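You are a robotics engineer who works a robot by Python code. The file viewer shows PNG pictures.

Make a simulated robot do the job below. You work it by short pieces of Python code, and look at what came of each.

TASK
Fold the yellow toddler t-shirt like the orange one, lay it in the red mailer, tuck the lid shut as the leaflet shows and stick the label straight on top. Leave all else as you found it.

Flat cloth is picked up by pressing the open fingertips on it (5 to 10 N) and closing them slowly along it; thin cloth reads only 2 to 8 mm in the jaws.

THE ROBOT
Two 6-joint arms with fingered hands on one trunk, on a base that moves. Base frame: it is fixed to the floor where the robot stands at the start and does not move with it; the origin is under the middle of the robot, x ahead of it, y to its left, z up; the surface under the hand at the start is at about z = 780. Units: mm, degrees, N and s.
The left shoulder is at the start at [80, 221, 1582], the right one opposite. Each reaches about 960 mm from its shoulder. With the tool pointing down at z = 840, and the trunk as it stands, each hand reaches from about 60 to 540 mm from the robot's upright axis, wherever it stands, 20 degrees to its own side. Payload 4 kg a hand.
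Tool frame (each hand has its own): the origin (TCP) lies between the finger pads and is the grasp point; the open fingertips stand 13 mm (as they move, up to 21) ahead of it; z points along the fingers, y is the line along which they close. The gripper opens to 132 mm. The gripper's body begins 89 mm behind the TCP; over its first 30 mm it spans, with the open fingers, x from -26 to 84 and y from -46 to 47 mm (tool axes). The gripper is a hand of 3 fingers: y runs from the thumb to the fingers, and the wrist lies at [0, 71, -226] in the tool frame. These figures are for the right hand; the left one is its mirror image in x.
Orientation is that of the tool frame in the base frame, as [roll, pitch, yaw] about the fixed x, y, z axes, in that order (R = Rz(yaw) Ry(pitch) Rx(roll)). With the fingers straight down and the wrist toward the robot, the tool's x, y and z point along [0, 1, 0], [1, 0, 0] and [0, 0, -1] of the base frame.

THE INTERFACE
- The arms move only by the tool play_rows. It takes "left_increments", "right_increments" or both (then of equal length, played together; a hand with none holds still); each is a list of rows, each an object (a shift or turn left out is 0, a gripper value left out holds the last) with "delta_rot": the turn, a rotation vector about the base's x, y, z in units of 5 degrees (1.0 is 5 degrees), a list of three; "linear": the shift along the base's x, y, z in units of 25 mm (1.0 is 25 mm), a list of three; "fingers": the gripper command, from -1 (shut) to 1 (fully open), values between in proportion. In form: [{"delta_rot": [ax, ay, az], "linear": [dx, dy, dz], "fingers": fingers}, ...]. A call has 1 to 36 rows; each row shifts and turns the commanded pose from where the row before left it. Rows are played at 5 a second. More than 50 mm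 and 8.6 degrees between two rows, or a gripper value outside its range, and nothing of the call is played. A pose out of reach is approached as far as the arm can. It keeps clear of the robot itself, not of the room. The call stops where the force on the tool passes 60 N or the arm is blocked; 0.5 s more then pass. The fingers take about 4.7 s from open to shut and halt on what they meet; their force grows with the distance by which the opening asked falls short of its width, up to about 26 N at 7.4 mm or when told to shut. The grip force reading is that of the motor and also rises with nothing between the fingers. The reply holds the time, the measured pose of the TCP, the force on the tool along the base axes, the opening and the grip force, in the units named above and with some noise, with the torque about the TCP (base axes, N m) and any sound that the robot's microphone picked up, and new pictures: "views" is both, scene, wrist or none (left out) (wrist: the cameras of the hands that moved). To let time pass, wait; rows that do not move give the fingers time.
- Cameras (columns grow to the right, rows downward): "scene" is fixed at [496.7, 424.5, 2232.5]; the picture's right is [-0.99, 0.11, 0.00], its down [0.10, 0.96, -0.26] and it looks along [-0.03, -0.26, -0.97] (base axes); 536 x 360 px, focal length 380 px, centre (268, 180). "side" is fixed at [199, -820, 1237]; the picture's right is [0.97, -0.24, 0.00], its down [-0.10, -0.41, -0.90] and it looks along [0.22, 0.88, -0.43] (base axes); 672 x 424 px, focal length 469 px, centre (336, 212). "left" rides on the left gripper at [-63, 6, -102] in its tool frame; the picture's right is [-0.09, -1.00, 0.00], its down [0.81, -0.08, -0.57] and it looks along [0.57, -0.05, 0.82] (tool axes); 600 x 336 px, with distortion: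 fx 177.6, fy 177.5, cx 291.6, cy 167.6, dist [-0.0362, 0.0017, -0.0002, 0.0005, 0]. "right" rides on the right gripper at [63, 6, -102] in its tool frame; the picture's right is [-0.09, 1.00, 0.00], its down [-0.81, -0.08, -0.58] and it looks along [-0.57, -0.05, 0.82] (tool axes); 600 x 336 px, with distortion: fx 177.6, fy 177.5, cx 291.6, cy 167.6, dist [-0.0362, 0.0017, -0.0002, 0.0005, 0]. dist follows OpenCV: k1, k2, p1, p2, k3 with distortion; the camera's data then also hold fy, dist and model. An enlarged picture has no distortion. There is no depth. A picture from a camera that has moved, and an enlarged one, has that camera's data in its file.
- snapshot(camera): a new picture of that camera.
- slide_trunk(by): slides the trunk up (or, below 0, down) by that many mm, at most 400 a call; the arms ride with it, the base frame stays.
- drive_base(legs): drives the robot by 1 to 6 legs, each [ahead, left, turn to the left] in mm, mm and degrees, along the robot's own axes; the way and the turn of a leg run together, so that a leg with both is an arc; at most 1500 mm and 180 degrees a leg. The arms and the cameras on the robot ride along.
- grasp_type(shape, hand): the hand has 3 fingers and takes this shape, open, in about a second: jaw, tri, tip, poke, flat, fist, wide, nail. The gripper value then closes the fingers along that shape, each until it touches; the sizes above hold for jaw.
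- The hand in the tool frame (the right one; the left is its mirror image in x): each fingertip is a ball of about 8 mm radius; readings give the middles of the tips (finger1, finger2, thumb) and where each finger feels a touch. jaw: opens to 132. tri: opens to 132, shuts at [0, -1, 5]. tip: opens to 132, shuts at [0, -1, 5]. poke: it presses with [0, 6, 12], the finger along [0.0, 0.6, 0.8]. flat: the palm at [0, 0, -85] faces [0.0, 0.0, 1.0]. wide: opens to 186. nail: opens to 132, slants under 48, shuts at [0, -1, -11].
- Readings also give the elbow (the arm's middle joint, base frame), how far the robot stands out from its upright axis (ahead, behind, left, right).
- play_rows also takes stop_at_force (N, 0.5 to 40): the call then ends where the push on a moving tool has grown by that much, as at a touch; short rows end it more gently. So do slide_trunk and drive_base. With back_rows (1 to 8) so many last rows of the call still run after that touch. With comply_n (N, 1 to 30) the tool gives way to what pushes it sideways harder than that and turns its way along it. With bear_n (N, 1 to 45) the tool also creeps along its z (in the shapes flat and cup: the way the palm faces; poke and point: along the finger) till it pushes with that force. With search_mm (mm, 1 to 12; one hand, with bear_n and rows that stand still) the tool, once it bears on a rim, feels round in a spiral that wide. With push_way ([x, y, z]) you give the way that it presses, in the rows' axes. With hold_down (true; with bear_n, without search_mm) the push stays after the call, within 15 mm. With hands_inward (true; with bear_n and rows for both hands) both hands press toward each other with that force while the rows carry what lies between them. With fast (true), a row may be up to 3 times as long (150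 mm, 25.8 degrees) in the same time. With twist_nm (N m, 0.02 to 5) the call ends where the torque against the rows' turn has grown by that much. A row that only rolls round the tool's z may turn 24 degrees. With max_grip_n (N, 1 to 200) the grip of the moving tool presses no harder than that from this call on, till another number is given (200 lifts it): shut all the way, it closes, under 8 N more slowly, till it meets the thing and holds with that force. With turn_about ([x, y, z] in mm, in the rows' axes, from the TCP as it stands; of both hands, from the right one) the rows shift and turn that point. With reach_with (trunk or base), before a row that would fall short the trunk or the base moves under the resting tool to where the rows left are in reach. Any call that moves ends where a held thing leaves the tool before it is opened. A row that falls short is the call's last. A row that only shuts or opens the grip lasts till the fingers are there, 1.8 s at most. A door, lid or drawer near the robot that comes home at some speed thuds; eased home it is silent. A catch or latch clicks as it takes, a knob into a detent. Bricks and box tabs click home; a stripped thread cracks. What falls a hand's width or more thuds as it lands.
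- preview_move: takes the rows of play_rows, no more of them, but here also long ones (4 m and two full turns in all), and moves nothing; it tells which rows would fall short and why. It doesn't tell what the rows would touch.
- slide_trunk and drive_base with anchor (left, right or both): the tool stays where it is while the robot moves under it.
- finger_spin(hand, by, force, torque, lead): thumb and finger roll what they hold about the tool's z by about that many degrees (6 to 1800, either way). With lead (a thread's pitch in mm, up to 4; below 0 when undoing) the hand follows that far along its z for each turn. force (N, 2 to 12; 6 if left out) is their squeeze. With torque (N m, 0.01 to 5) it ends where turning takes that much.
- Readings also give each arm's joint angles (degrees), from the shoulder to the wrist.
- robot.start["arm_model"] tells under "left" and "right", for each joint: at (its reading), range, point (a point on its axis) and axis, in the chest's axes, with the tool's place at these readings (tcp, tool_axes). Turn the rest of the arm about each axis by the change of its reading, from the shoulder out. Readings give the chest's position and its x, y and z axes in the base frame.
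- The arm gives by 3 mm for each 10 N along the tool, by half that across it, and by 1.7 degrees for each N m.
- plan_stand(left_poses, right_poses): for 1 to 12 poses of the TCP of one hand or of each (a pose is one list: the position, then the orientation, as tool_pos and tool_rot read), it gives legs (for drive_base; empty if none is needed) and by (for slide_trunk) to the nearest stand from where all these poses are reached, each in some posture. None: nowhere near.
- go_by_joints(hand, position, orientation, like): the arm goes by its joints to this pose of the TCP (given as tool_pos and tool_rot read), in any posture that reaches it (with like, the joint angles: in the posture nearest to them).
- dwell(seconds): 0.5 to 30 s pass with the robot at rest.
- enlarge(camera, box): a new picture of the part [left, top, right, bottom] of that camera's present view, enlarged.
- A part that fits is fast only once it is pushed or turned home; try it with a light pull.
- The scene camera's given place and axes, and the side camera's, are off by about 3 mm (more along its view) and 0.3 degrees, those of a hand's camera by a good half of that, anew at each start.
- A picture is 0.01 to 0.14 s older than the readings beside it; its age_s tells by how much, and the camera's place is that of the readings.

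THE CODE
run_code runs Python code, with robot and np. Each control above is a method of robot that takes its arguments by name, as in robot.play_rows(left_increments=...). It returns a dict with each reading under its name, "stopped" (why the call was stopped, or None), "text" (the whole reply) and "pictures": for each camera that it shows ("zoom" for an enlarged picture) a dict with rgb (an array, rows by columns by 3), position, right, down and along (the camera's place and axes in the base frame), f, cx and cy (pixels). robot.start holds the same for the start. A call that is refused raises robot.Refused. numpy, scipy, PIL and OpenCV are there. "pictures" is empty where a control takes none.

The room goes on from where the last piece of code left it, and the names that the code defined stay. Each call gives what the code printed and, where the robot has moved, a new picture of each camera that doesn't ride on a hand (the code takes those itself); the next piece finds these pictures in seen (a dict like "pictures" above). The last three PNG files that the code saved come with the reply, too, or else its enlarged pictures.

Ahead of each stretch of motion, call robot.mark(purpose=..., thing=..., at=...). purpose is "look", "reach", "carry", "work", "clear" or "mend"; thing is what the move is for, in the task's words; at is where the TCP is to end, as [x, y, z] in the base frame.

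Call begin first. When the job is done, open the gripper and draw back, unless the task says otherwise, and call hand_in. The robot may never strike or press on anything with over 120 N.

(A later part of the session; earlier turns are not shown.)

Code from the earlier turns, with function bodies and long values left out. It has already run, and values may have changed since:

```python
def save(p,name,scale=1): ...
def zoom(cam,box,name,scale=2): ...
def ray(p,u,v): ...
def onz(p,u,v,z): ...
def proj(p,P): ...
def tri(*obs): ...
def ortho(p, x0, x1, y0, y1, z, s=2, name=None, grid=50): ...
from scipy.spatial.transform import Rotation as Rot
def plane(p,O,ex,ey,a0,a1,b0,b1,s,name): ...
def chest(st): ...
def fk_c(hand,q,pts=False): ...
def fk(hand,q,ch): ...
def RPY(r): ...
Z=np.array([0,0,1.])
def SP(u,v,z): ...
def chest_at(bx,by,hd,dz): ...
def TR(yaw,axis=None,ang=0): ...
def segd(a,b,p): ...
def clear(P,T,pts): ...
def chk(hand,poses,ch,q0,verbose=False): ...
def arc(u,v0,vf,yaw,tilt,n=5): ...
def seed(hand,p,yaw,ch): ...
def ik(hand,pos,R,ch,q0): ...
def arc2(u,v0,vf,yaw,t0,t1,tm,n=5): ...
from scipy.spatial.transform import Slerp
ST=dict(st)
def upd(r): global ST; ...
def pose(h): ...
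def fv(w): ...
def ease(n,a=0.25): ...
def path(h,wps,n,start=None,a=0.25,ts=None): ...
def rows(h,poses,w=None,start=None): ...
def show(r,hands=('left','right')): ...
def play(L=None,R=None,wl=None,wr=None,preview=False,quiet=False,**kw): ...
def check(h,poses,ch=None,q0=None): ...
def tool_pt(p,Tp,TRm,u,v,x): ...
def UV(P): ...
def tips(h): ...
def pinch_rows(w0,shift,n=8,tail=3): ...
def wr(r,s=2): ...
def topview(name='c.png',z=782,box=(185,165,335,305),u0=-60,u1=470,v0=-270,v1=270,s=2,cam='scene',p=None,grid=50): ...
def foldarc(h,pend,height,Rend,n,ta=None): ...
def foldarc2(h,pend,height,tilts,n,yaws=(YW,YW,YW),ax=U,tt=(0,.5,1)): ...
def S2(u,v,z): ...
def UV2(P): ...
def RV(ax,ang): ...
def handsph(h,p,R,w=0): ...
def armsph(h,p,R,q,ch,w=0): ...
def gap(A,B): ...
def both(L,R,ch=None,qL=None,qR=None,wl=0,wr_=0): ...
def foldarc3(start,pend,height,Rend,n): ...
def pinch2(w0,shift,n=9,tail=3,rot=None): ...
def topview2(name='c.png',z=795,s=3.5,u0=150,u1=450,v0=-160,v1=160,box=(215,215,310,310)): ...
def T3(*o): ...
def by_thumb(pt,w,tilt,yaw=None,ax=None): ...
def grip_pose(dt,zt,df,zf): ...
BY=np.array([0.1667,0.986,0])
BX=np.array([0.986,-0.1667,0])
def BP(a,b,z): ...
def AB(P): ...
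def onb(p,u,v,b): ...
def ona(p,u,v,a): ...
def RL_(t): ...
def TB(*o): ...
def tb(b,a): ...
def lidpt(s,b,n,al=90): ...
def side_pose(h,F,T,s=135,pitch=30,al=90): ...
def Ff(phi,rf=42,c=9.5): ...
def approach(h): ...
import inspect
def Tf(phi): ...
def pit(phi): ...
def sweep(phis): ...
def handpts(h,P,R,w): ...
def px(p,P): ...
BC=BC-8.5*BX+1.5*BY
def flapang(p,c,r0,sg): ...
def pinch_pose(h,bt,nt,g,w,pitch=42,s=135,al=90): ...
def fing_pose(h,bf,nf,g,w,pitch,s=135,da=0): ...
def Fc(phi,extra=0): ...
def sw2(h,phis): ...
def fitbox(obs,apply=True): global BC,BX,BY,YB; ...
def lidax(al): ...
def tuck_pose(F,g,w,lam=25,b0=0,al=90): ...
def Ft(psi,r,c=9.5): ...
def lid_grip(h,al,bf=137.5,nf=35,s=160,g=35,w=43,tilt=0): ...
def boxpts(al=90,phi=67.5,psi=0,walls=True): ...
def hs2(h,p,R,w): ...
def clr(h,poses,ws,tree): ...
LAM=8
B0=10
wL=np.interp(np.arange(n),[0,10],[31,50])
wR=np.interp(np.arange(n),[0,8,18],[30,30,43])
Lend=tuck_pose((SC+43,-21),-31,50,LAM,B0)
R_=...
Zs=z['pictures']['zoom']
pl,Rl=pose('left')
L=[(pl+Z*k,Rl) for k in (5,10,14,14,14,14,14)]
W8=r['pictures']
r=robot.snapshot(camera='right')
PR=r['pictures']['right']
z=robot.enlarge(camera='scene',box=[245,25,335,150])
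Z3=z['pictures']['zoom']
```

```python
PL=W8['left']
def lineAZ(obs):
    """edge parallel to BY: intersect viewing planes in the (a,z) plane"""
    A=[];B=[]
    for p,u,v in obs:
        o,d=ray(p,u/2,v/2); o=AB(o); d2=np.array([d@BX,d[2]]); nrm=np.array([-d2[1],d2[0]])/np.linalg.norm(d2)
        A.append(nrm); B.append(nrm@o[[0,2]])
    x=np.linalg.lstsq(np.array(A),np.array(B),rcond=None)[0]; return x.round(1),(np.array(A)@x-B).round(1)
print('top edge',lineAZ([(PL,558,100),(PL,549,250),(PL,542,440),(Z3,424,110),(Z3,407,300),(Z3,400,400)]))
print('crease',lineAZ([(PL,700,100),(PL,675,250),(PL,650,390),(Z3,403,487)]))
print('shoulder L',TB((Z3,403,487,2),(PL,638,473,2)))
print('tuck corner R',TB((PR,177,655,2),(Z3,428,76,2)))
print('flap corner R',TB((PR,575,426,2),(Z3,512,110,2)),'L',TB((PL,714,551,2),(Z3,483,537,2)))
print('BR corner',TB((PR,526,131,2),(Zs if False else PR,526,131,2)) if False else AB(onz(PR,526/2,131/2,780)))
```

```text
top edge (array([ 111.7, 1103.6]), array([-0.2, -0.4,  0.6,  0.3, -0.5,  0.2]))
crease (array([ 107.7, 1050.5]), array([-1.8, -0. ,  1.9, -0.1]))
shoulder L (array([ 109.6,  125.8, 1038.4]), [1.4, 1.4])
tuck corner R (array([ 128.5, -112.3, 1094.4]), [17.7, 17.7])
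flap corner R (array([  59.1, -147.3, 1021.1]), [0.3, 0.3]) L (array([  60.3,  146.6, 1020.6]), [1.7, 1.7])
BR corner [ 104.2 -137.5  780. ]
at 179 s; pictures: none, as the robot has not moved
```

```python
SC=201.; LT=56.5
src=inspect.getsource(boxpts).replace('np.arange(0,51,2.5)','np.arange(0,57,2.)'); exec(src)
AL=92.4
def rT(psi): return np.interp(psi,[0,125],[47,34])
def gT(psi):
    F=Ft(psi,rT(psi)); g0=np.degrees(np.arcsin((F[1]-10)/67))
    return g0 if psi<=66 else np.interp(psi,[66,78,90,105,125],[np.degrees(np.arcsin((Ft(66,rT(66))[1]-10)/67)),21,18,13,9])
hook=tuck_pose((SC+46,-20),-29,50,LAM,B0,AL)
A=path('left',[(pose('left')[0]+8*BX-6*Z,pose('left')[1]),hook],5,ts=[0,.35,1])
psis=[-6,1,8,16,24,32,41,50,59,68,77,86,94,100]
Fd=[tuck_pose(Ft(p,rT(p)),gT(p),50,LAM,B0,AL) for p in psis]
print([round(gT(p)) for p in psis])
clr('left',A,50,boxpts(AL,67.5,0)); clr('left',Fd,50,[boxpts(AL,67.5,max(p,0)) for p in psis])
QL,QR=both(A+Fd,[pose('right')]*len(A+Fd),wl=50,wr_=43); print(QL.round()[::2])
play(A+Fd,None,50,preview=True);
```

```text
[-21, -16, -11, -6, 0, 4, 9, 14, 17, 20, 21, 19, 17, 15]
left 8thtip 4thtip 4thtip 3thtip -0f-2
left -8f-2 -9f+2 -9f+2 -9f+2 -9f-2 -10f-2 -10f-2 -9f-2 -8f-2 -6f-2 -4f-2 -1f-2 0f-tip 0f-tip
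left err 0.0 lidclear 12 min [-47. -15.   0.  76. -87. -88.  26.] max [-33.  -6.   0. 113.  -5. -36. 101.] maxstep 12.0
right err 0.0 lidclear 7 min [  8.   9.   0.  89.  42. -89. 125.] max [  8.   9.   0.  89.  42. -89. 125.] maxstep 0.0
gap (125, 1, 0) 3
[[-33.  -6.   0. 113.  -5. -88.  26.]
 [-33.  -6.   0. 111.  -5. -86.  26.]
 [-33.  -6.   0. 108.  -5. -83.  27.]
 [-37. -11.   0. 106. -14. -66.  33.]
 [-41. -14.   0. 102. -26. -53.  42.]
 [-43. -15.   0.  95. -42. -43.  57.]
 [-45. -14.   0.  87. -65. -37.  79.]
 [-46. -12.   0.  78. -84. -36.  97.]
 [-47. -12.   0.  77. -84. -37.  98.]
 [-47. -13.   0.  79. -75. -36.  91.]]
every row is in reach
left fingertips at the last pose, as now bent (base frame): [[379.0, -265.0, 1048.0], [387.0, -242.0, 1048.0], [396.0, -255.0, 983.0]]
at 179 s; pictures: scene, side
```

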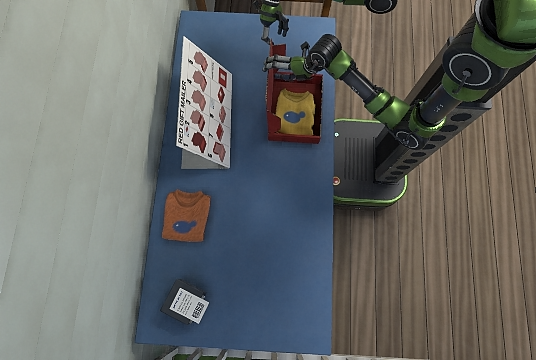

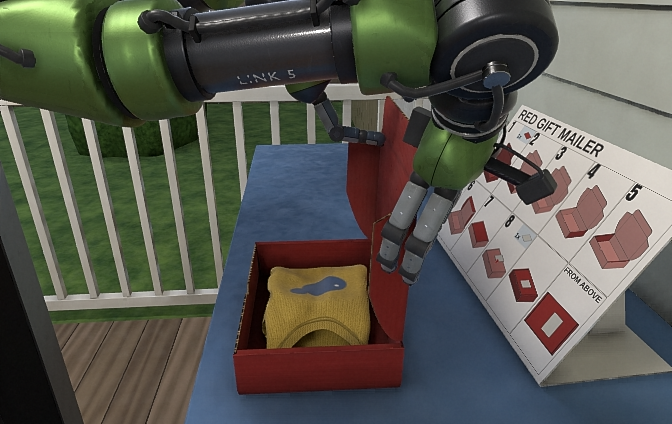

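```python
def rT(psi): return np.interp(psi,[0,125],[50,36])
hook=tuck_pose((SC+50,-20),-29,50,LAM,B0,AL)
A=path('left',[(pose('left')[0]+8*BX-6*Z,pose('left')[1]),hook],5,ts=[0,.35,1])
psis=[-8,-2,5,13,21,30,39,48,57,66,75,84,92,98]
Fd=[tuck_pose(Ft(p,rT(p)),gT(p),50,LAM,B0,AL) for p in psis]
robot.mark(purpose='work',thing='red mailer lid tuck flap',at=[float(x) for x in Fd[-1][0]])
r=play(A+Fd,None,50,views='wrist'); save(r['pictures']['left'],'a.png',2); PL=r['pictures']['left']
print([AB(np.array(t)).round(1) for t in tips('left')],ST['left_fingertips'],ST['left_ft_torque'])
r=robot.snapshot(camera='right'); PR=r['pictures']['right']; save(PR,'b.png',2)
z=robot.enlarge(camera='scene',box=[245,25,335,150]); Z3=z['pictures']['zoom']; save(Z3,'c.png',2)
```

```text
t 183.7 stopped: None
left [381.8, -253.5, 1018.2] [76.9, -1.7, 71.7] F [-0.8, -0.9, 15.1] w 55.1 g 0.1
right [372.1, -448.4, 1005.0] [-180.0, 15.1, -45.1] F [-0.3, -0.7, 0.3] w 42.2 g 0.0
  > left_touch: [[-12.4, 33.3, 4.1], [11.0, 32.1, 3.1], -]
  > left joints allow a turn about the tool's z of: [120.0, -20.0]
[array([  65.6,   -2.9, 1057.3]), array([  69.6,   21.9, 1055.5]), array([ 82. ,  10. , 985.9])] [[-12.4, 39.2, 5.8], [12.7, 36.6, 5.7], [0.6, -34.0, 3.6]] [0.25, 1.31, 0.39]
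at 184 s; pictures: scene, side, a.png, b.png, c.png
```

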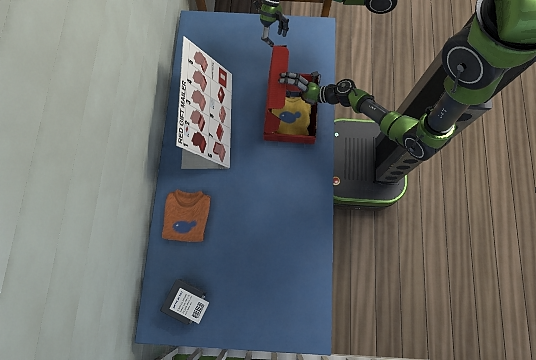

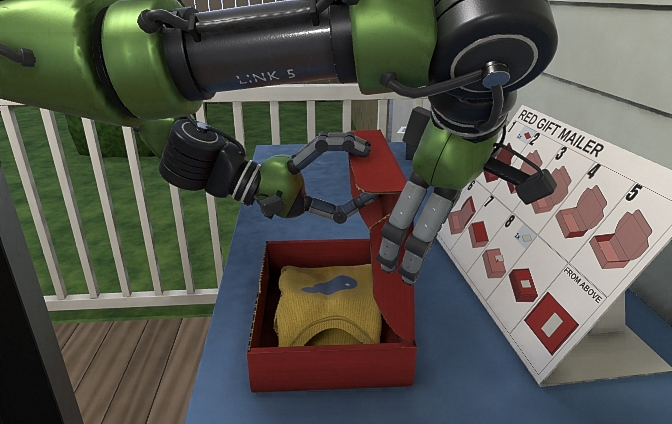

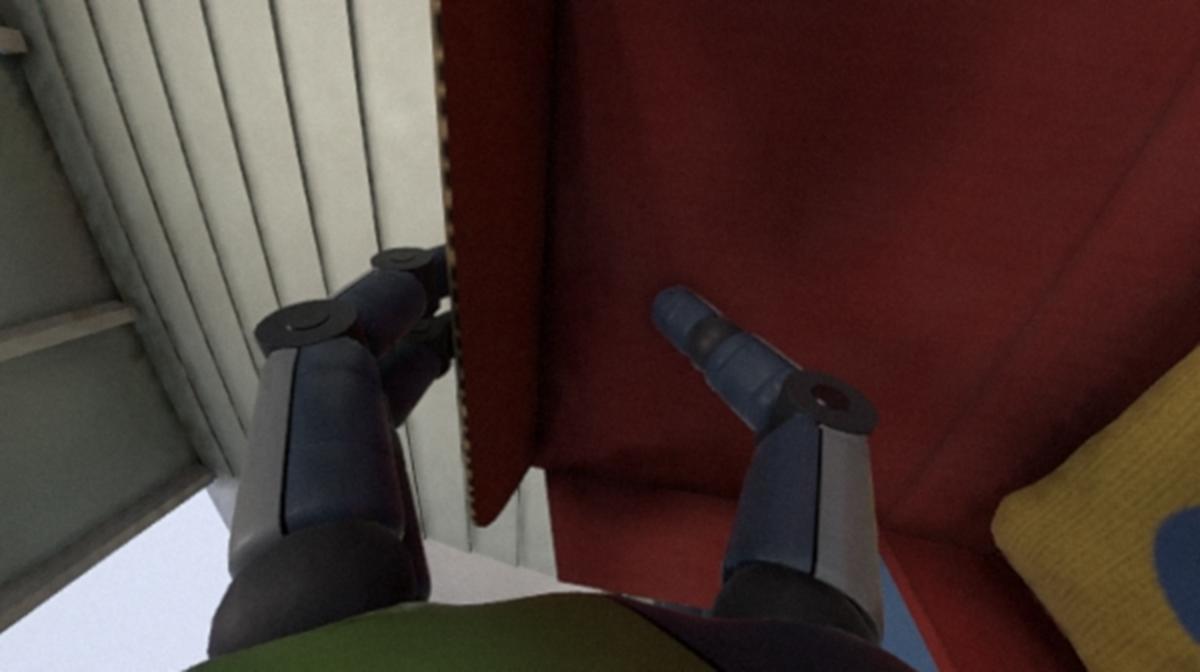

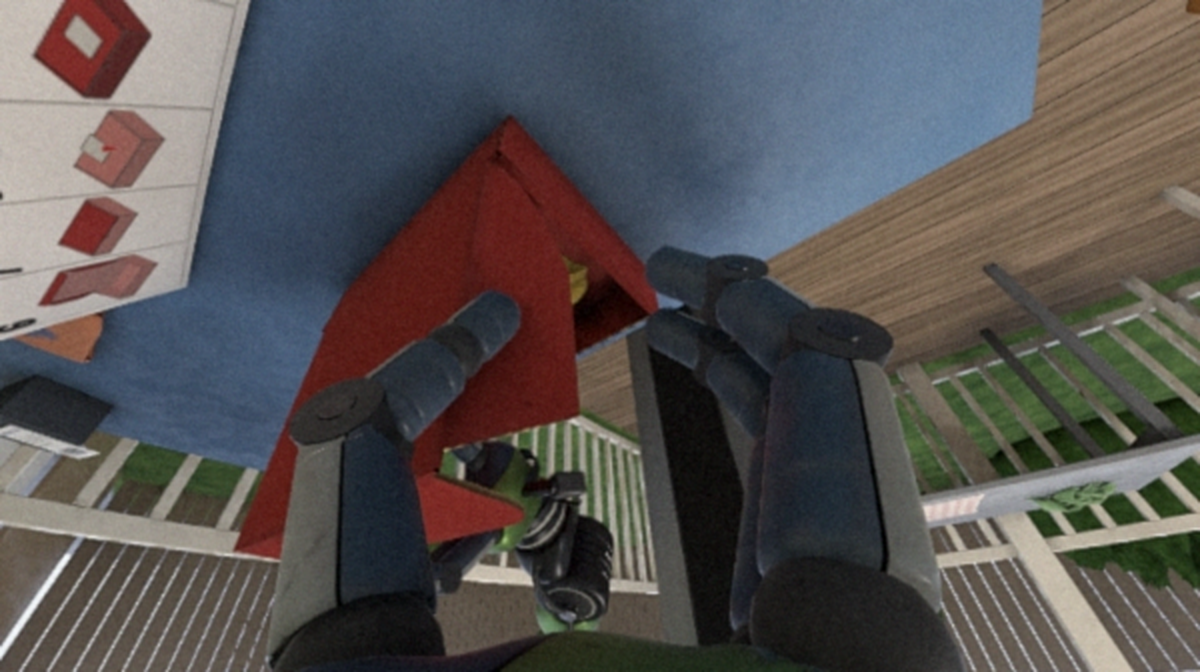

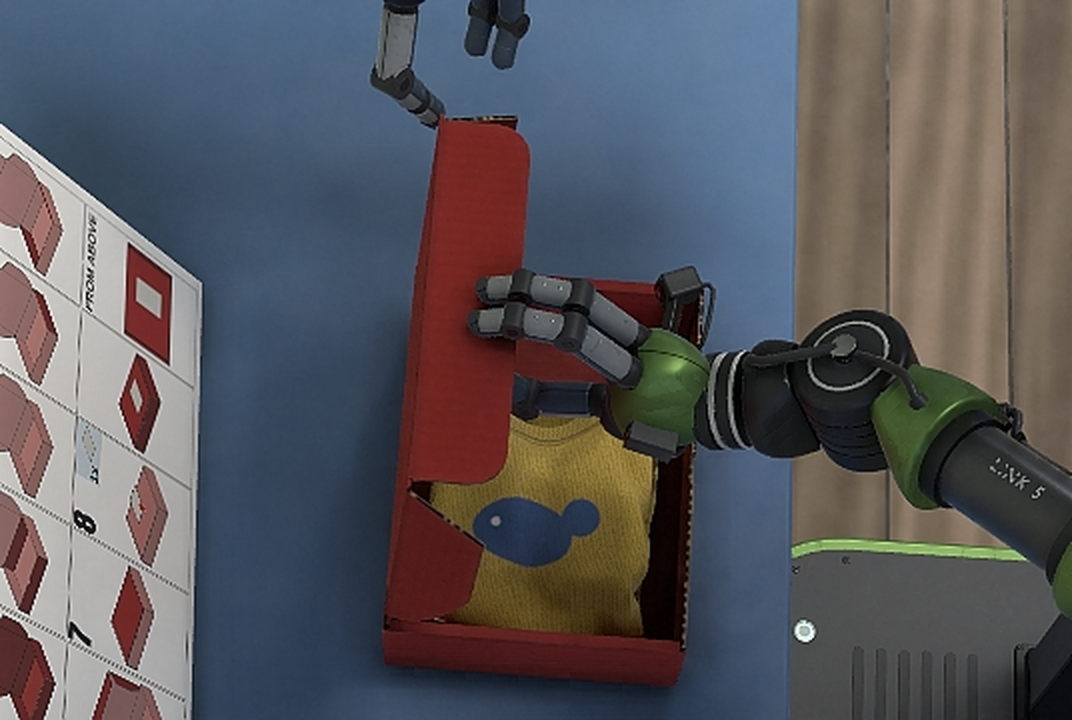

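```python
z=robot.enlarge(camera='side',box=[235,110,455,400]); Zs=z['pictures']['zoom']; save(Zs,'a.png',2)
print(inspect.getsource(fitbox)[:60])
r=robot.dwell(seconds=0.5) if False else None
```

```text
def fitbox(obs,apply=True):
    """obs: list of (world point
at 184 s; pictures: a.png
```

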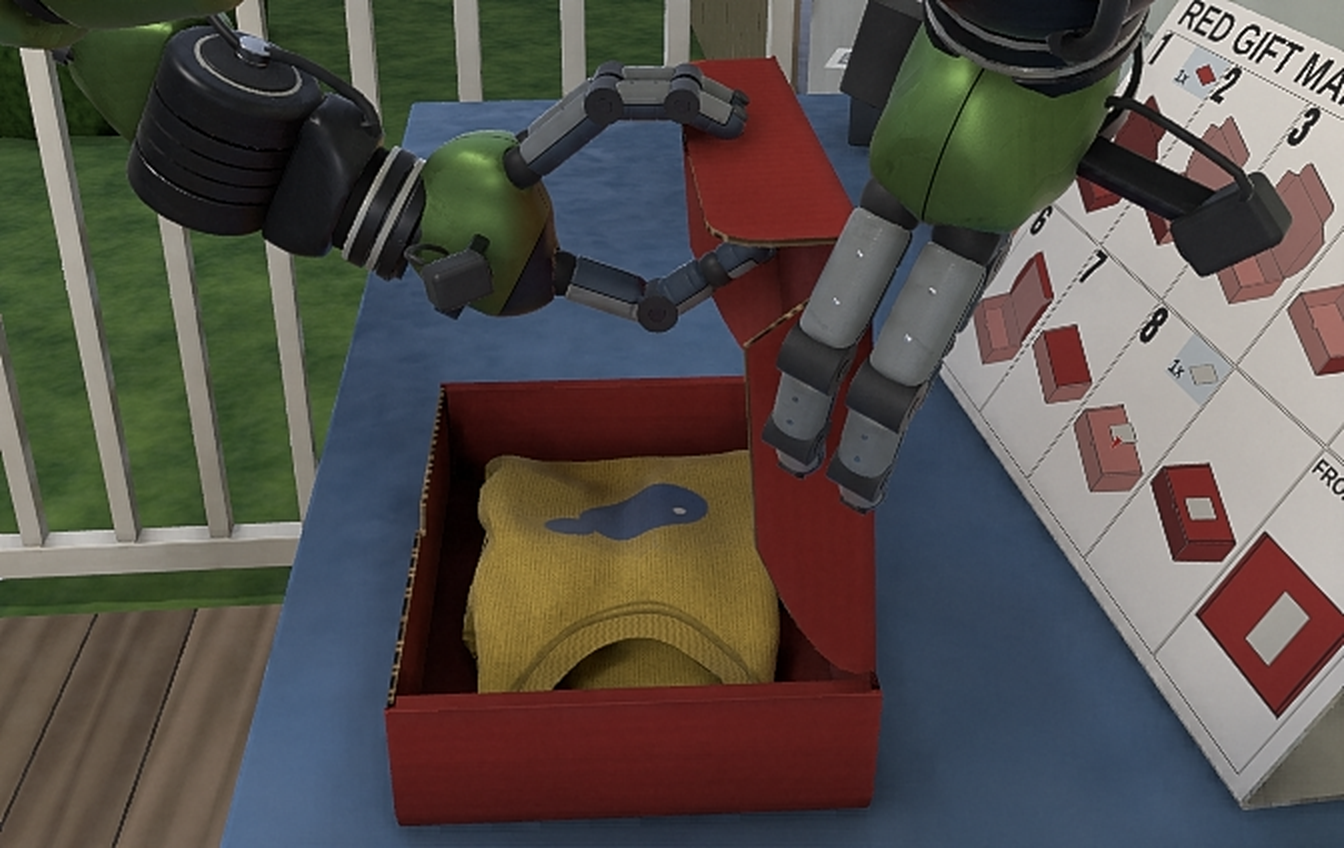

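```python
fitbox([(onz(Zs,387/2,712/2,843),(-102.5,-139)),(onz(Zs,882/2,692/2,843),(102.5,-139)),(onz(Z3,686/2,649/2,843),(-102.5,139)),(onz(Z3,385/2,630/2,843),(102.5,139)),(onz(PR,511/2,116/2,780),(102,-139))])
print('tuck crease L end',TB((Zs,775,59,2),(Z3,409,481,2)))
print('tip edge',lineAZ([(PL,440,100),(PL,452,280),(PL,468,460),(Z3,527,170),(Z3,516,380),(Z3,507,450)]))
print('crease',lineAZ([(PL,553,100),(PL,546,280),(PL,541,430),(Z3,437,150),(Z3,412,440)]))
print('flap corner R',TB((PR,578,417,2),(Z3,516,118,2),(Zs,747,345,2)))
print([AB(np.array(t)).round(1) for t in tips('left')],[AB(np.array(t)).round(1) for t in tips('right')])
```

```text
centre [ 327.3 -253.1] yaw -10.4 shift [17.   0.7] res [[1.1, -0.2], [0.8, 0.3], [-0.5, 1.6], [-0.4, 0.0], [-1.0, -1.8]]
tuck crease L end (array([  87.4,  123.4, 1041.6]), [0.3, 0.3])
tip edge (array([  30.2, 1052.3]), array([-0.3, -0.2,  0.5, -0.6,  1.5, -0.9]))
crease (array([  87.5, 1042.4]), array([-1.1, -0.1,  1.2,  0.3, -0.4]))
flap corner R (array([  38.9, -147.1, 1013.9]), [1.6, 0.8, 1.6])
[array([  48.6,   -3.5, 1057.3]), array([  52.5,   21.3, 1055.5]), array([ 65. ,   9.5, 985.9])] [array([  71.1, -214.2,  996.7]), array([  52.1, -201. , 1004.2]), array([  95.7, -157.8, 1001.2])]
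at 184 s; pictures: none, as the robot has not moved
```

```python
SC=200.
pl,Rl=pose('left')
L=[(pl+da*BX-dz*Z,Rl) for da,dz in ((0,4),(0.5,10),(2,16),(4.5,21),(6,24),(6,24))]
robot.mark(purpose='work',thing='red mailer lid tuck flap',at=[float(x) for x in L[-1][0]])
r=play(L,None,views='wrist'); save(r['pictures']['left'],'a.png',2); PL=r['pictures']['left']
print([AB(np.array(t)).round(1) for t in tips('left')],ST['left_fingertips'],ST['left_ft_torque'])
z=robot.enlarge(camera='side',box=[235,110,455,400]); Zs=z['pictures']['zoom']; save(Zs,'b.png',2)
z=robot.enlarge(camera='scene',box=[245,25,335,150]); Z3=z['pictures']['zoom']; save(Z3,'c.png',2)
```

```text
t 186.0 stopped: None
left [388.3, -255.0, 994.6] [76.9, -1.7, 71.7] F [-1.1, -1.7, 14.7] w 51.2 g 0.1
right [371.8, -448.5, 1005.1] [-179.9, 15.1, -45.2] F [-0.3, -0.5, 0.1] w 42.2 g 0.0
  > left_touch: [[-10.9, 27.1, 8.5], [11.7, 27.6, 7.1], -]
  > left joints allow a turn about the tool's z of: [90.0, -20.0]
[array([  55.8,   -4. , 1027.9]), array([  59.4,   20.7, 1029.1]), array([ 71.7,   9.2, 962.3])] [[-12.7, 33.4, 5.0], [12.3, 33.8, 5.3], [0.6, -34.0, 3.6]] [0.27, 1.25, 0.47]
at 186 s; pictures: scene, side, a.png, b.png, c.png
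```

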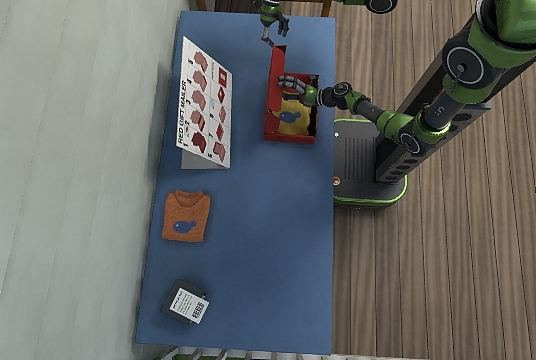

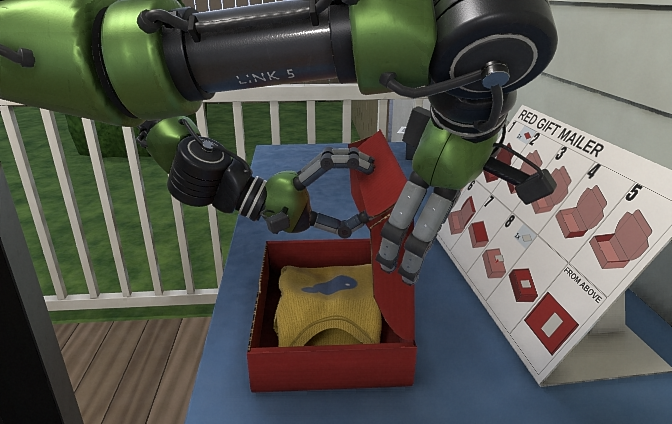

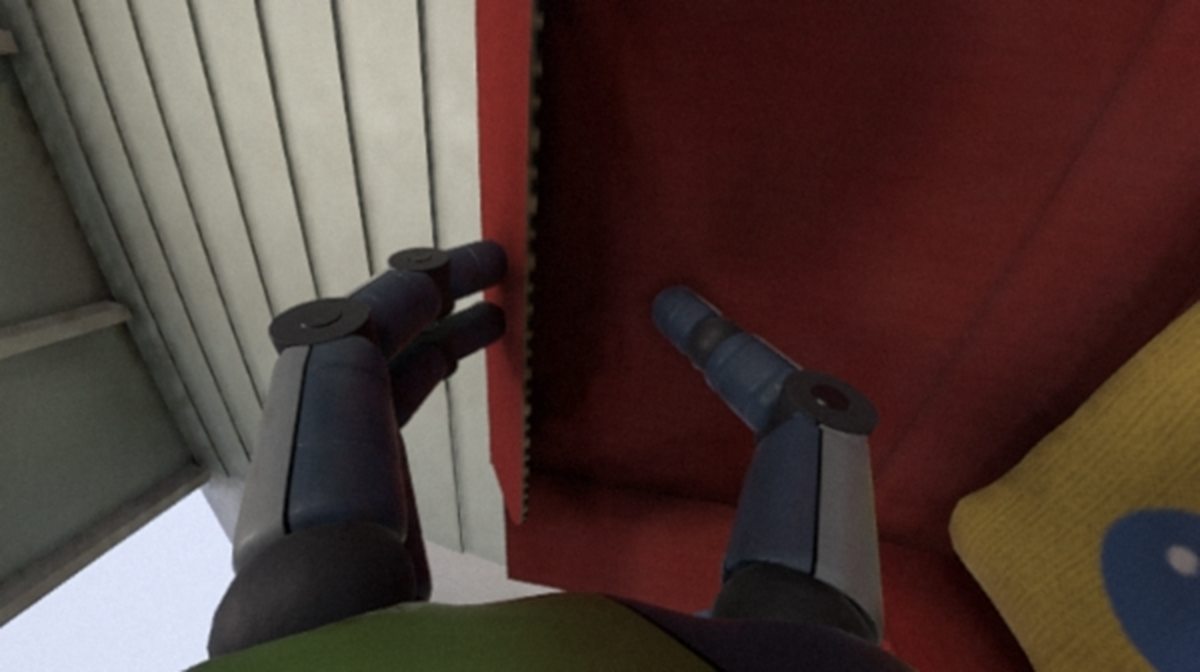

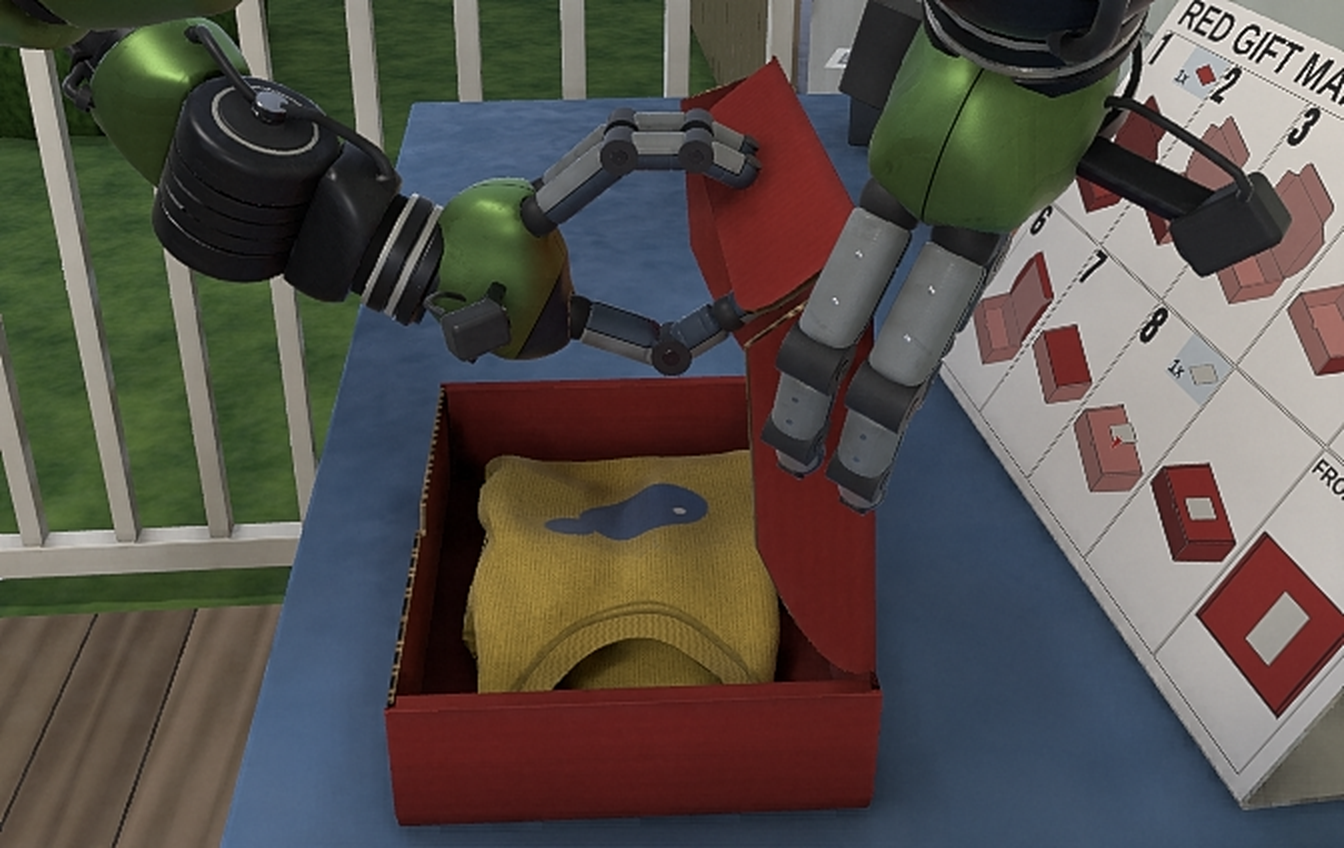

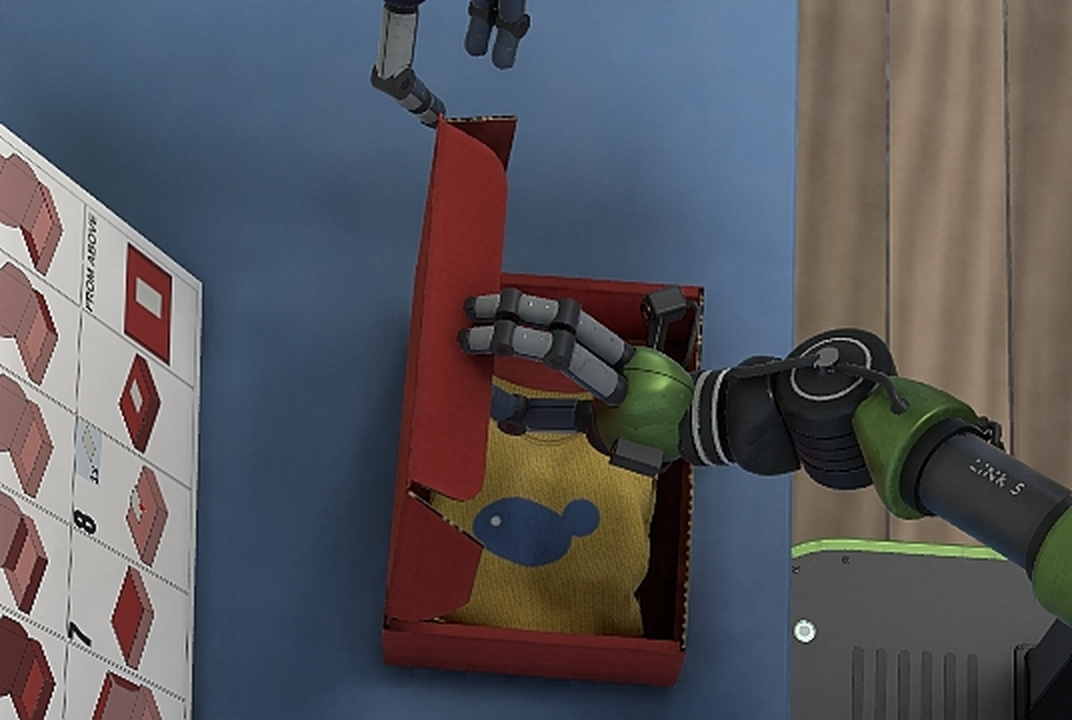

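```python
print('tip edge',lineAZ([(PL,537,100),(PL,532,280),(PL,527,460),(Z3,505,200),(Z3,493,380),(Z3,484,470)]),'crease',TB((Zs,777,58,2),(Z3,409,481,2)))
pl,Rl=pose('left'); pr,Rr=pose('right')
Lw=lid_grip('left',89,bf=202,nf=30,tilt=15); Rw=lid_grip('right',89,bf=200,nf=30,tilt=15)
Rm=Slerp([0,1],Rot.from_matrix(np.array([Rl,Lw[1]]))); print(np.degrees((Rot.from_matrix(Lw[1]@Rl.T)).magnitude()))
A=[(pl+da*BX+dz*Z,Rl) for da,dz in ((-1,3),(-4,10),(-5,19),(-4,29),(-2,40),(-3,51),(-12,59))]
n2=23
B=path('left',[(BP(5,22,1056),Rm(.04).as_matrix()),(BP(-15,110,1050),Rm(.3).as_matrix()),(BP(15,205,1030),Rm(.66).as_matrix()),(BP(62,212,1010),Rm(.9).as_matrix()),Lw],n2,start=A[-1],ts=[0,.1,.36,.66,.86,1],a=0.12)
L=A+B; n=len(L)
R_=[(pr,Rr)]*(n-8)+path('right',[Rw],8)
wL=np.interp(np.arange(n),[0,12,20],[50,50,43])
T1=boxpts(88,67.5,60)
clr('left',L[4:],wL[4:],T1); clr('right',R_[-9:],43,boxpts(90,67.5,60))
QL,QR=both(L,R_,wl=50,wr_=43); print(QL.round()[::3])
play(L,R_,wL,43,preview=True);
```

```text
tip edge (array([  42.9, 1007.4]), array([-0.3,  0.1,  0.2,  0.1,  0.7, -0.8])) crease (array([  87.9,  123.5, 1042.1]), [0.3, 0.3])
163.14388480886885
left -9f-2 1f-2 8f-tip 10f+tip 21f+tip 35f+tip 37f+tip 39f-tip 40f-tip 40f-tip 41f-tip 41f-tip 45f-tip 48thtip 41thtip 37thtip 32th2 23th2 12th2 9th2 14th1 22th1 24th1 25th1 26th2 26th2
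right 13th1 13th1 14th1 15th1 16th2 17th2 19th2 20th2 21th2
left err 0.0 lidclear 8 min [-59. -25.   0.  73. -82. -90.  84.] max [  6.  11.   0. 120.  42. -35. 125.] maxstep 9.0
right err 0.0 lidclear 6 min [  8.   9.   0.  86.  42. -89. 124.] max [  8.  11.   0.  88.  42. -87. 125.] maxstep 0.0
gap (138, 9, 7) 0
[[-47. -10.   0.  73. -82. -35.  99.]
 [-48. -13.   0.  80. -75. -37.  91.]
 [-49. -16.   0.  88. -69. -39.  84.]
 [-58. -20.   0.  94. -65. -49.  90.]
 [-58. -23.   0. 103. -49. -57.  96.]
 [-50. -25.   0. 113. -32. -62.  99.]
 [-29. -24.   0. 120.  -8. -68.  93.]
 [-10. -14.   0. 117.  13. -81.  96.]
 [  2.  -1.   0. 104.  29. -89. 109.]
 [  6.   8.   0.  90.  39. -88. 121.]]
every row is in reach
left fingertips at the last pose, as now bent (base frame): [[451.0, -53.0, 994.0], [429.0, -61.0, 1000.0], [469.0, -118.0, 999.0]]
right fingertips at the last pose, as now bent (base frame): [[376.0, -478.0, 996.0], [359.0, -461.0, 1002.0], [410.0, -428.0, 1000.0]]
at 186 s; pictures: scene, side
```

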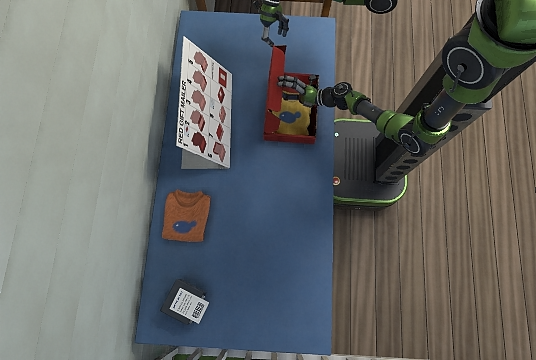

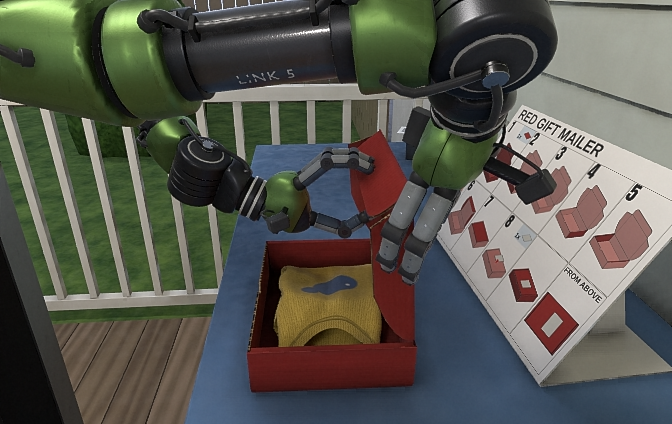

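```python
n2=26
B=path('left',[(BP(8,20,1058),Rm(.06).as_matrix()),(BP(-18,112,1050),Rm(.33).as_matrix()),(BP(10,212,1030),Rm(.68).as_matrix()),(BP(60,220,1010),Rm(.9).as_matrix()),Lw],n2,start=A[-1],ts=[0,.1,.36,.66,.86,1],a=0.12)
L=A+B; n=len(L)
R_=[(pr,Rr)]*(n-6)+path('right',[Rw],6)
wL=np.interp(np.arange(n),[0,12,20],[50,50,43])
def mx(h,P): 
    rw=rows(h,P); return round(max(np.linalg.norm(x['delta_rot'])*5 for x in rw),1),round(max(np.linalg.norm(x['linear'])*25 for x in rw),1)
print(mx('left',L),n); clr('left',L[4:],wL[4:],T1)
robot.mark(purpose='reach',thing='red mailer lid side flaps',at=[float(x) for x in Lw[0]])
r=play(L,R_,wL,43,views='wrist'); wr(r); PL=r['pictures']['left']; PR=r['pictures']['right']
z=robot.enlarge(camera='scene',box=[245,25,335,150]); Z3=z['pictures']['zoom']; save(Z3,'c.png',2)
```

```text
(np.float64(8.0), np.float64(18.5)) 33
left -9f-2 1f-2 8f-tip 10f+tip 17f+tip 30f+tip 34f+tip 37f+tip 39f-tip 40f-tip 41f-tip 42f-tip 43f-tip 47f-tip 53thtip 48thtip 44thtip 42th2 37th2 29th2 21th2 16th1 18th1 25th1 31th1 30th1 28th1 27th2 26th2
t 193.1 stopped: None
left [455.4, -87.4, 1002.6] [-179.2, -14.5, -155.7] F [-0.4, 1.0, -0.1] w 43.4 g 0.0
right [388.7, -450.4, 1004.0] [-179.8, 14.1, -45.0] F [-0.1, -0.6, 0.2] w 42.2 g 0.1
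  > left joints allow a turn about the tool's z of: [50.0, -40.0]
  > right joints allow a turn about the tool's z of: [40.0, -50.0]
at 193 s; pictures: scene, side, a.png, b.png, c.png
```

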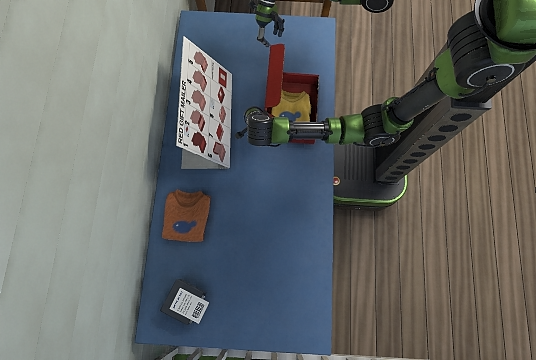

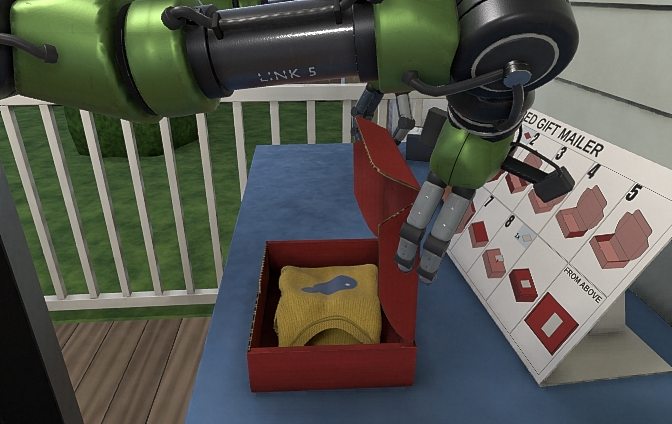

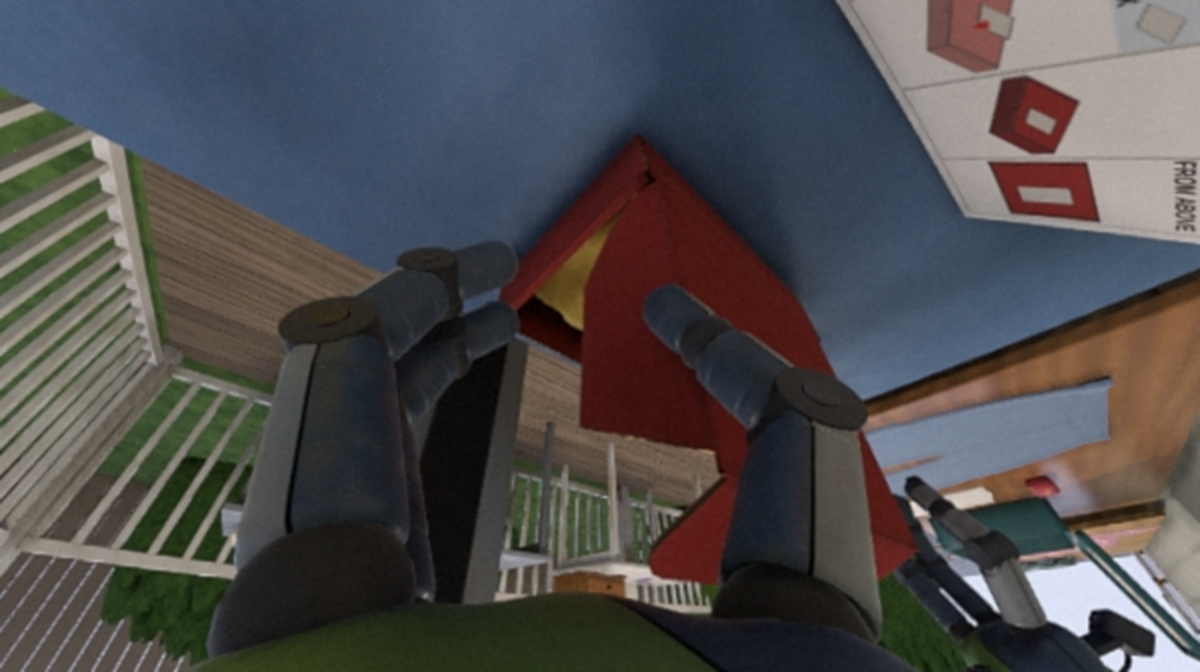

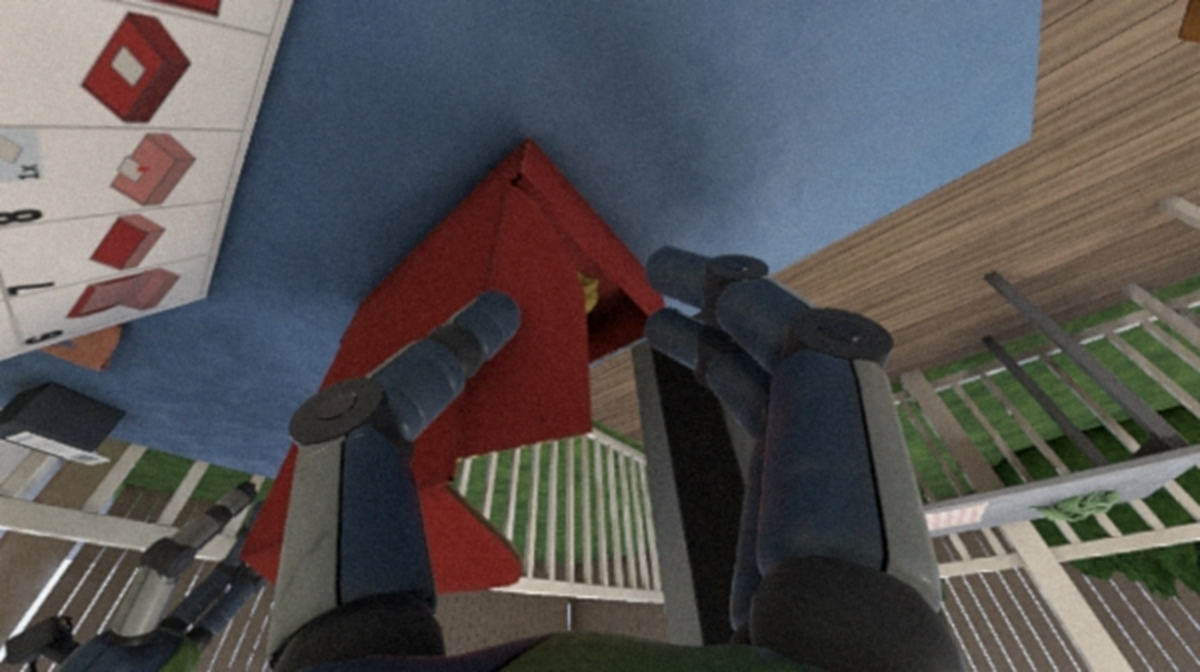

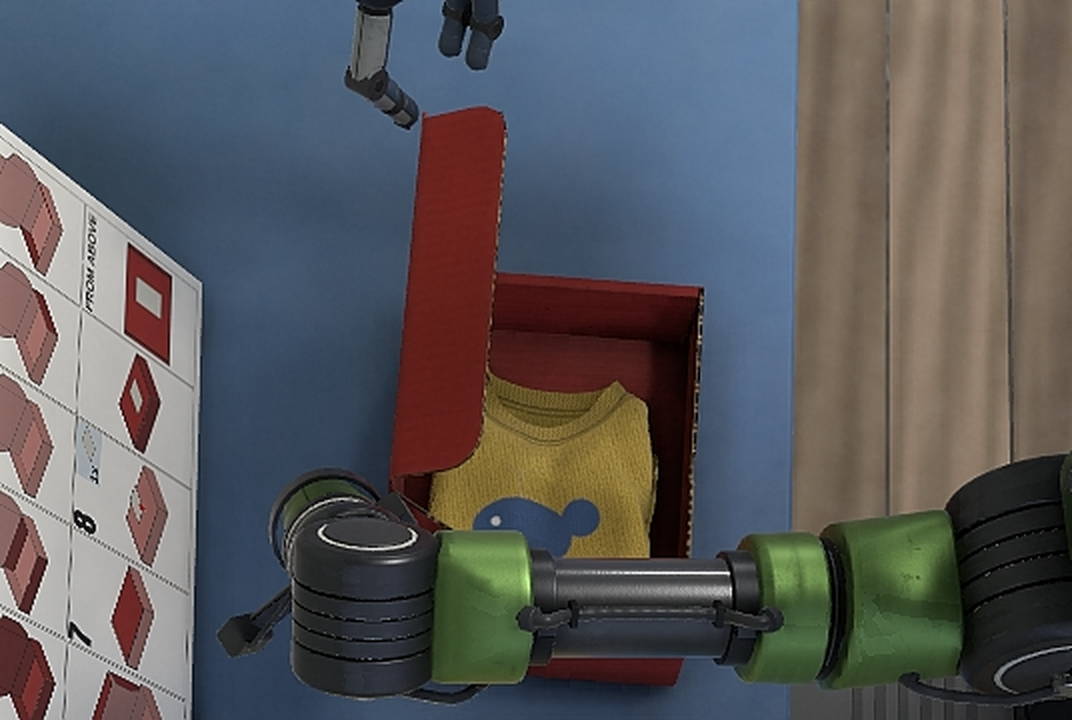

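```python
z=robot.enlarge(camera='side',box=[235,110,455,400]); Zs=z['pictures']['zoom']; save(Zs,'a.png',2)
print('back corners',AB(onz(PR,527/2,139/2,780)),AB(onz(PL,639/2,135/2,780)))
print('back top corners',AB(onz(PR,520/2,172/2,843)),AB(onz(PL,648/2,170/2,843)))
print('tuck tip',lineAZ([(Z3,504,160),(Z3,494,300),(Z3,486,410),(PR,521,578),(PL,651,565)]))
print('crease R',TB((Z3,423,114,2),(PR,452,482,2)),'L',TB((Z3,392,477,2),(PL,724,476,2)))
print('flap R corner',AB(onz(PR,592/2,431/2,1017)),'L',AB(onz(PL,581/2,427/2,1017)))
print(ST['left_wrist_force'],ST['right_wrist_force'])
```

```text
back corners [ 102.9 -135.1  780. ] [104.8 138.3 780. ]
back top corners [ 103.4 -136.5  843. ] [105.  138.3 843. ]
tuck tip (array([  45.2, 1066.9]), array([-0.1,  0.1,  0.1,  2.4, -2.4]))
crease R (array([  97. , -123.4, 1046.5]), [0.6, 0.6]) L (array([  97.7,  122.7, 1043.8]), [0.2, 0.2])
flap R corner [  46.1 -146.1 1017. ] L [  51.6  150.7 1017. ]
[-0.4, 1.0, -0.1] [-0.1, -0.6, 0.2]
at 193 s; pictures: a.png
```

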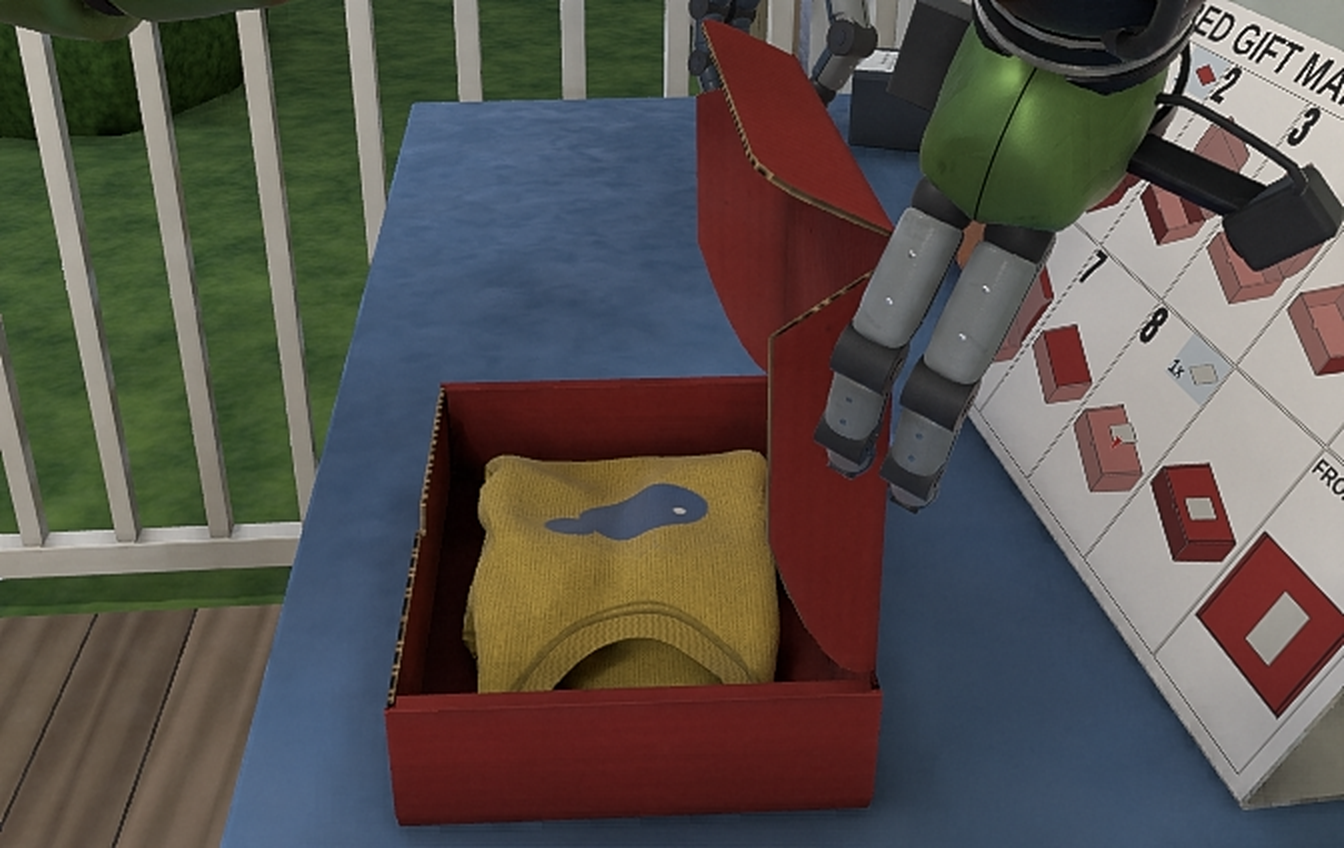

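```python
BC=BC+1.0*BX+1.0*BY
def arc(h,als,bf=134.5):
    return [lid_grip(h,a,bf=bf,nf=33.5,s=np.interp(a,[60,90],[154,160]),tilt=15) for a in als]
als=[89.5,87.5,84.5,80.5,76,71.5,67,62.5,58,54.5,52,51]
PP={}
for h in ('left','right'):
    PP[h]=path(h,[lid_grip(h,89,bf=156,nf=30,tilt=15),lid_grip(h,89,bf=135.5,nf=30.5,tilt=15)],8,ts=[0,.55,1])+arc(h,als)
    print(mx(h,PP[h]))
    clr(h,PP[h],43,[boxpts(89,67.5,65.7)]*5+[boxpts(89,94,65.7)]*3+[boxpts(min(a,89),94,65.7) for a in als])
QL,QR=both(PP['left'],PP['right'],wl=43,wr_=43)
a2=[48,44,40,36,32,28,25]
both(arc('left',a2),arc('right',a2),qL=QL[-1],qR=QR[-1],wl=43,wr_=43)
clr('left',arc('left',a2),43,[boxpts(a,92,65.7) for a in a2])
print(handpts('left',*arc('left',[25])[0],43))
play(PP['left']+arc('left',a2),PP['right']+arc('right',a2),43,43,preview=True);
```

```text
(np.float64(4.5), np.float64(13.1))
left 19th2 9thtip 4thtip 4thtip -0f+tip 4thtip 2f+tip 1f+tip -0f+tip -0f+tip -0f+tip -0f+tip -0f+tip -0f+tip -0f+tip -0f+tip -0f+tip -0f+tip -0f+tip -0f+tip
(np.float64(4.5), np.float64(12.7))
right 18th2 8thtip 4thtip 4thtip -0f-tip 4thtip 2f-tip 1f-tip -0f-tip -0f-tip -0f-tip -0f-tip -0f-tip -0f-tip -0f-tip -0f-tip -0f-tip -0f-tip -0f-tip -0f-tip
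left err 0.0 lidclear -24 min [ -5. -24.   0.  86.  40. -86.  87.] max [  6.  11.   0. 106.  60. -43. 132.] maxstep 7.0
right err 0.0 lidclear -21 min [ -2. -24.   0.  86.  40. -87.  85.] max [  7.  10.   0. 106.  61. -45. 131.] maxstep 7.0
gap (138, 7, 7) 8
left err 0.0 lidclear 88 min [ -9. -29.   0.  82.  66. -41.   3.] max [ -5. -25.   0. 104. 127. -34.  80.] maxstep 15.0
right err 0.0 lidclear 93 min [ -3. -29.   0.  82.  66. -44.   6.] max [ -2. -26.   0. 104. 122. -38.  78.] maxstep 13.0
gap (138, 7, 7) 0
left -1f+tip -1f+tip -1f+tip -1f+tip -1f+tip -1f+tip -1f+tip
{'f1': array([-53., 135., 878.]), 'f2': array([-39., 148., 892.]), 'th': array([-32.,  92., 917.]), 'k1': array([-97., 160., 896.]), 'k2': array([-84., 173., 911.]), 'kt': array([-66.,  82., 957.]), 'body': array([-141.,  136.,  978.]), 'cam': array([ -84.,  177., 1004.])}
every row is in reach
left fingertips at the last pose, as now bent (base frame): [[317.0, -99.0, 891.0], [301.0, -109.0, 877.0], [313.0, -156.0, 917.0]]
right fingertips at the last pose, as now bent (base frame): [[264.0, -390.0, 892.0], [253.0, -374.0, 878.0], [280.0, -336.0, 917.0]]
at 193 s; pictures: scene, side
```

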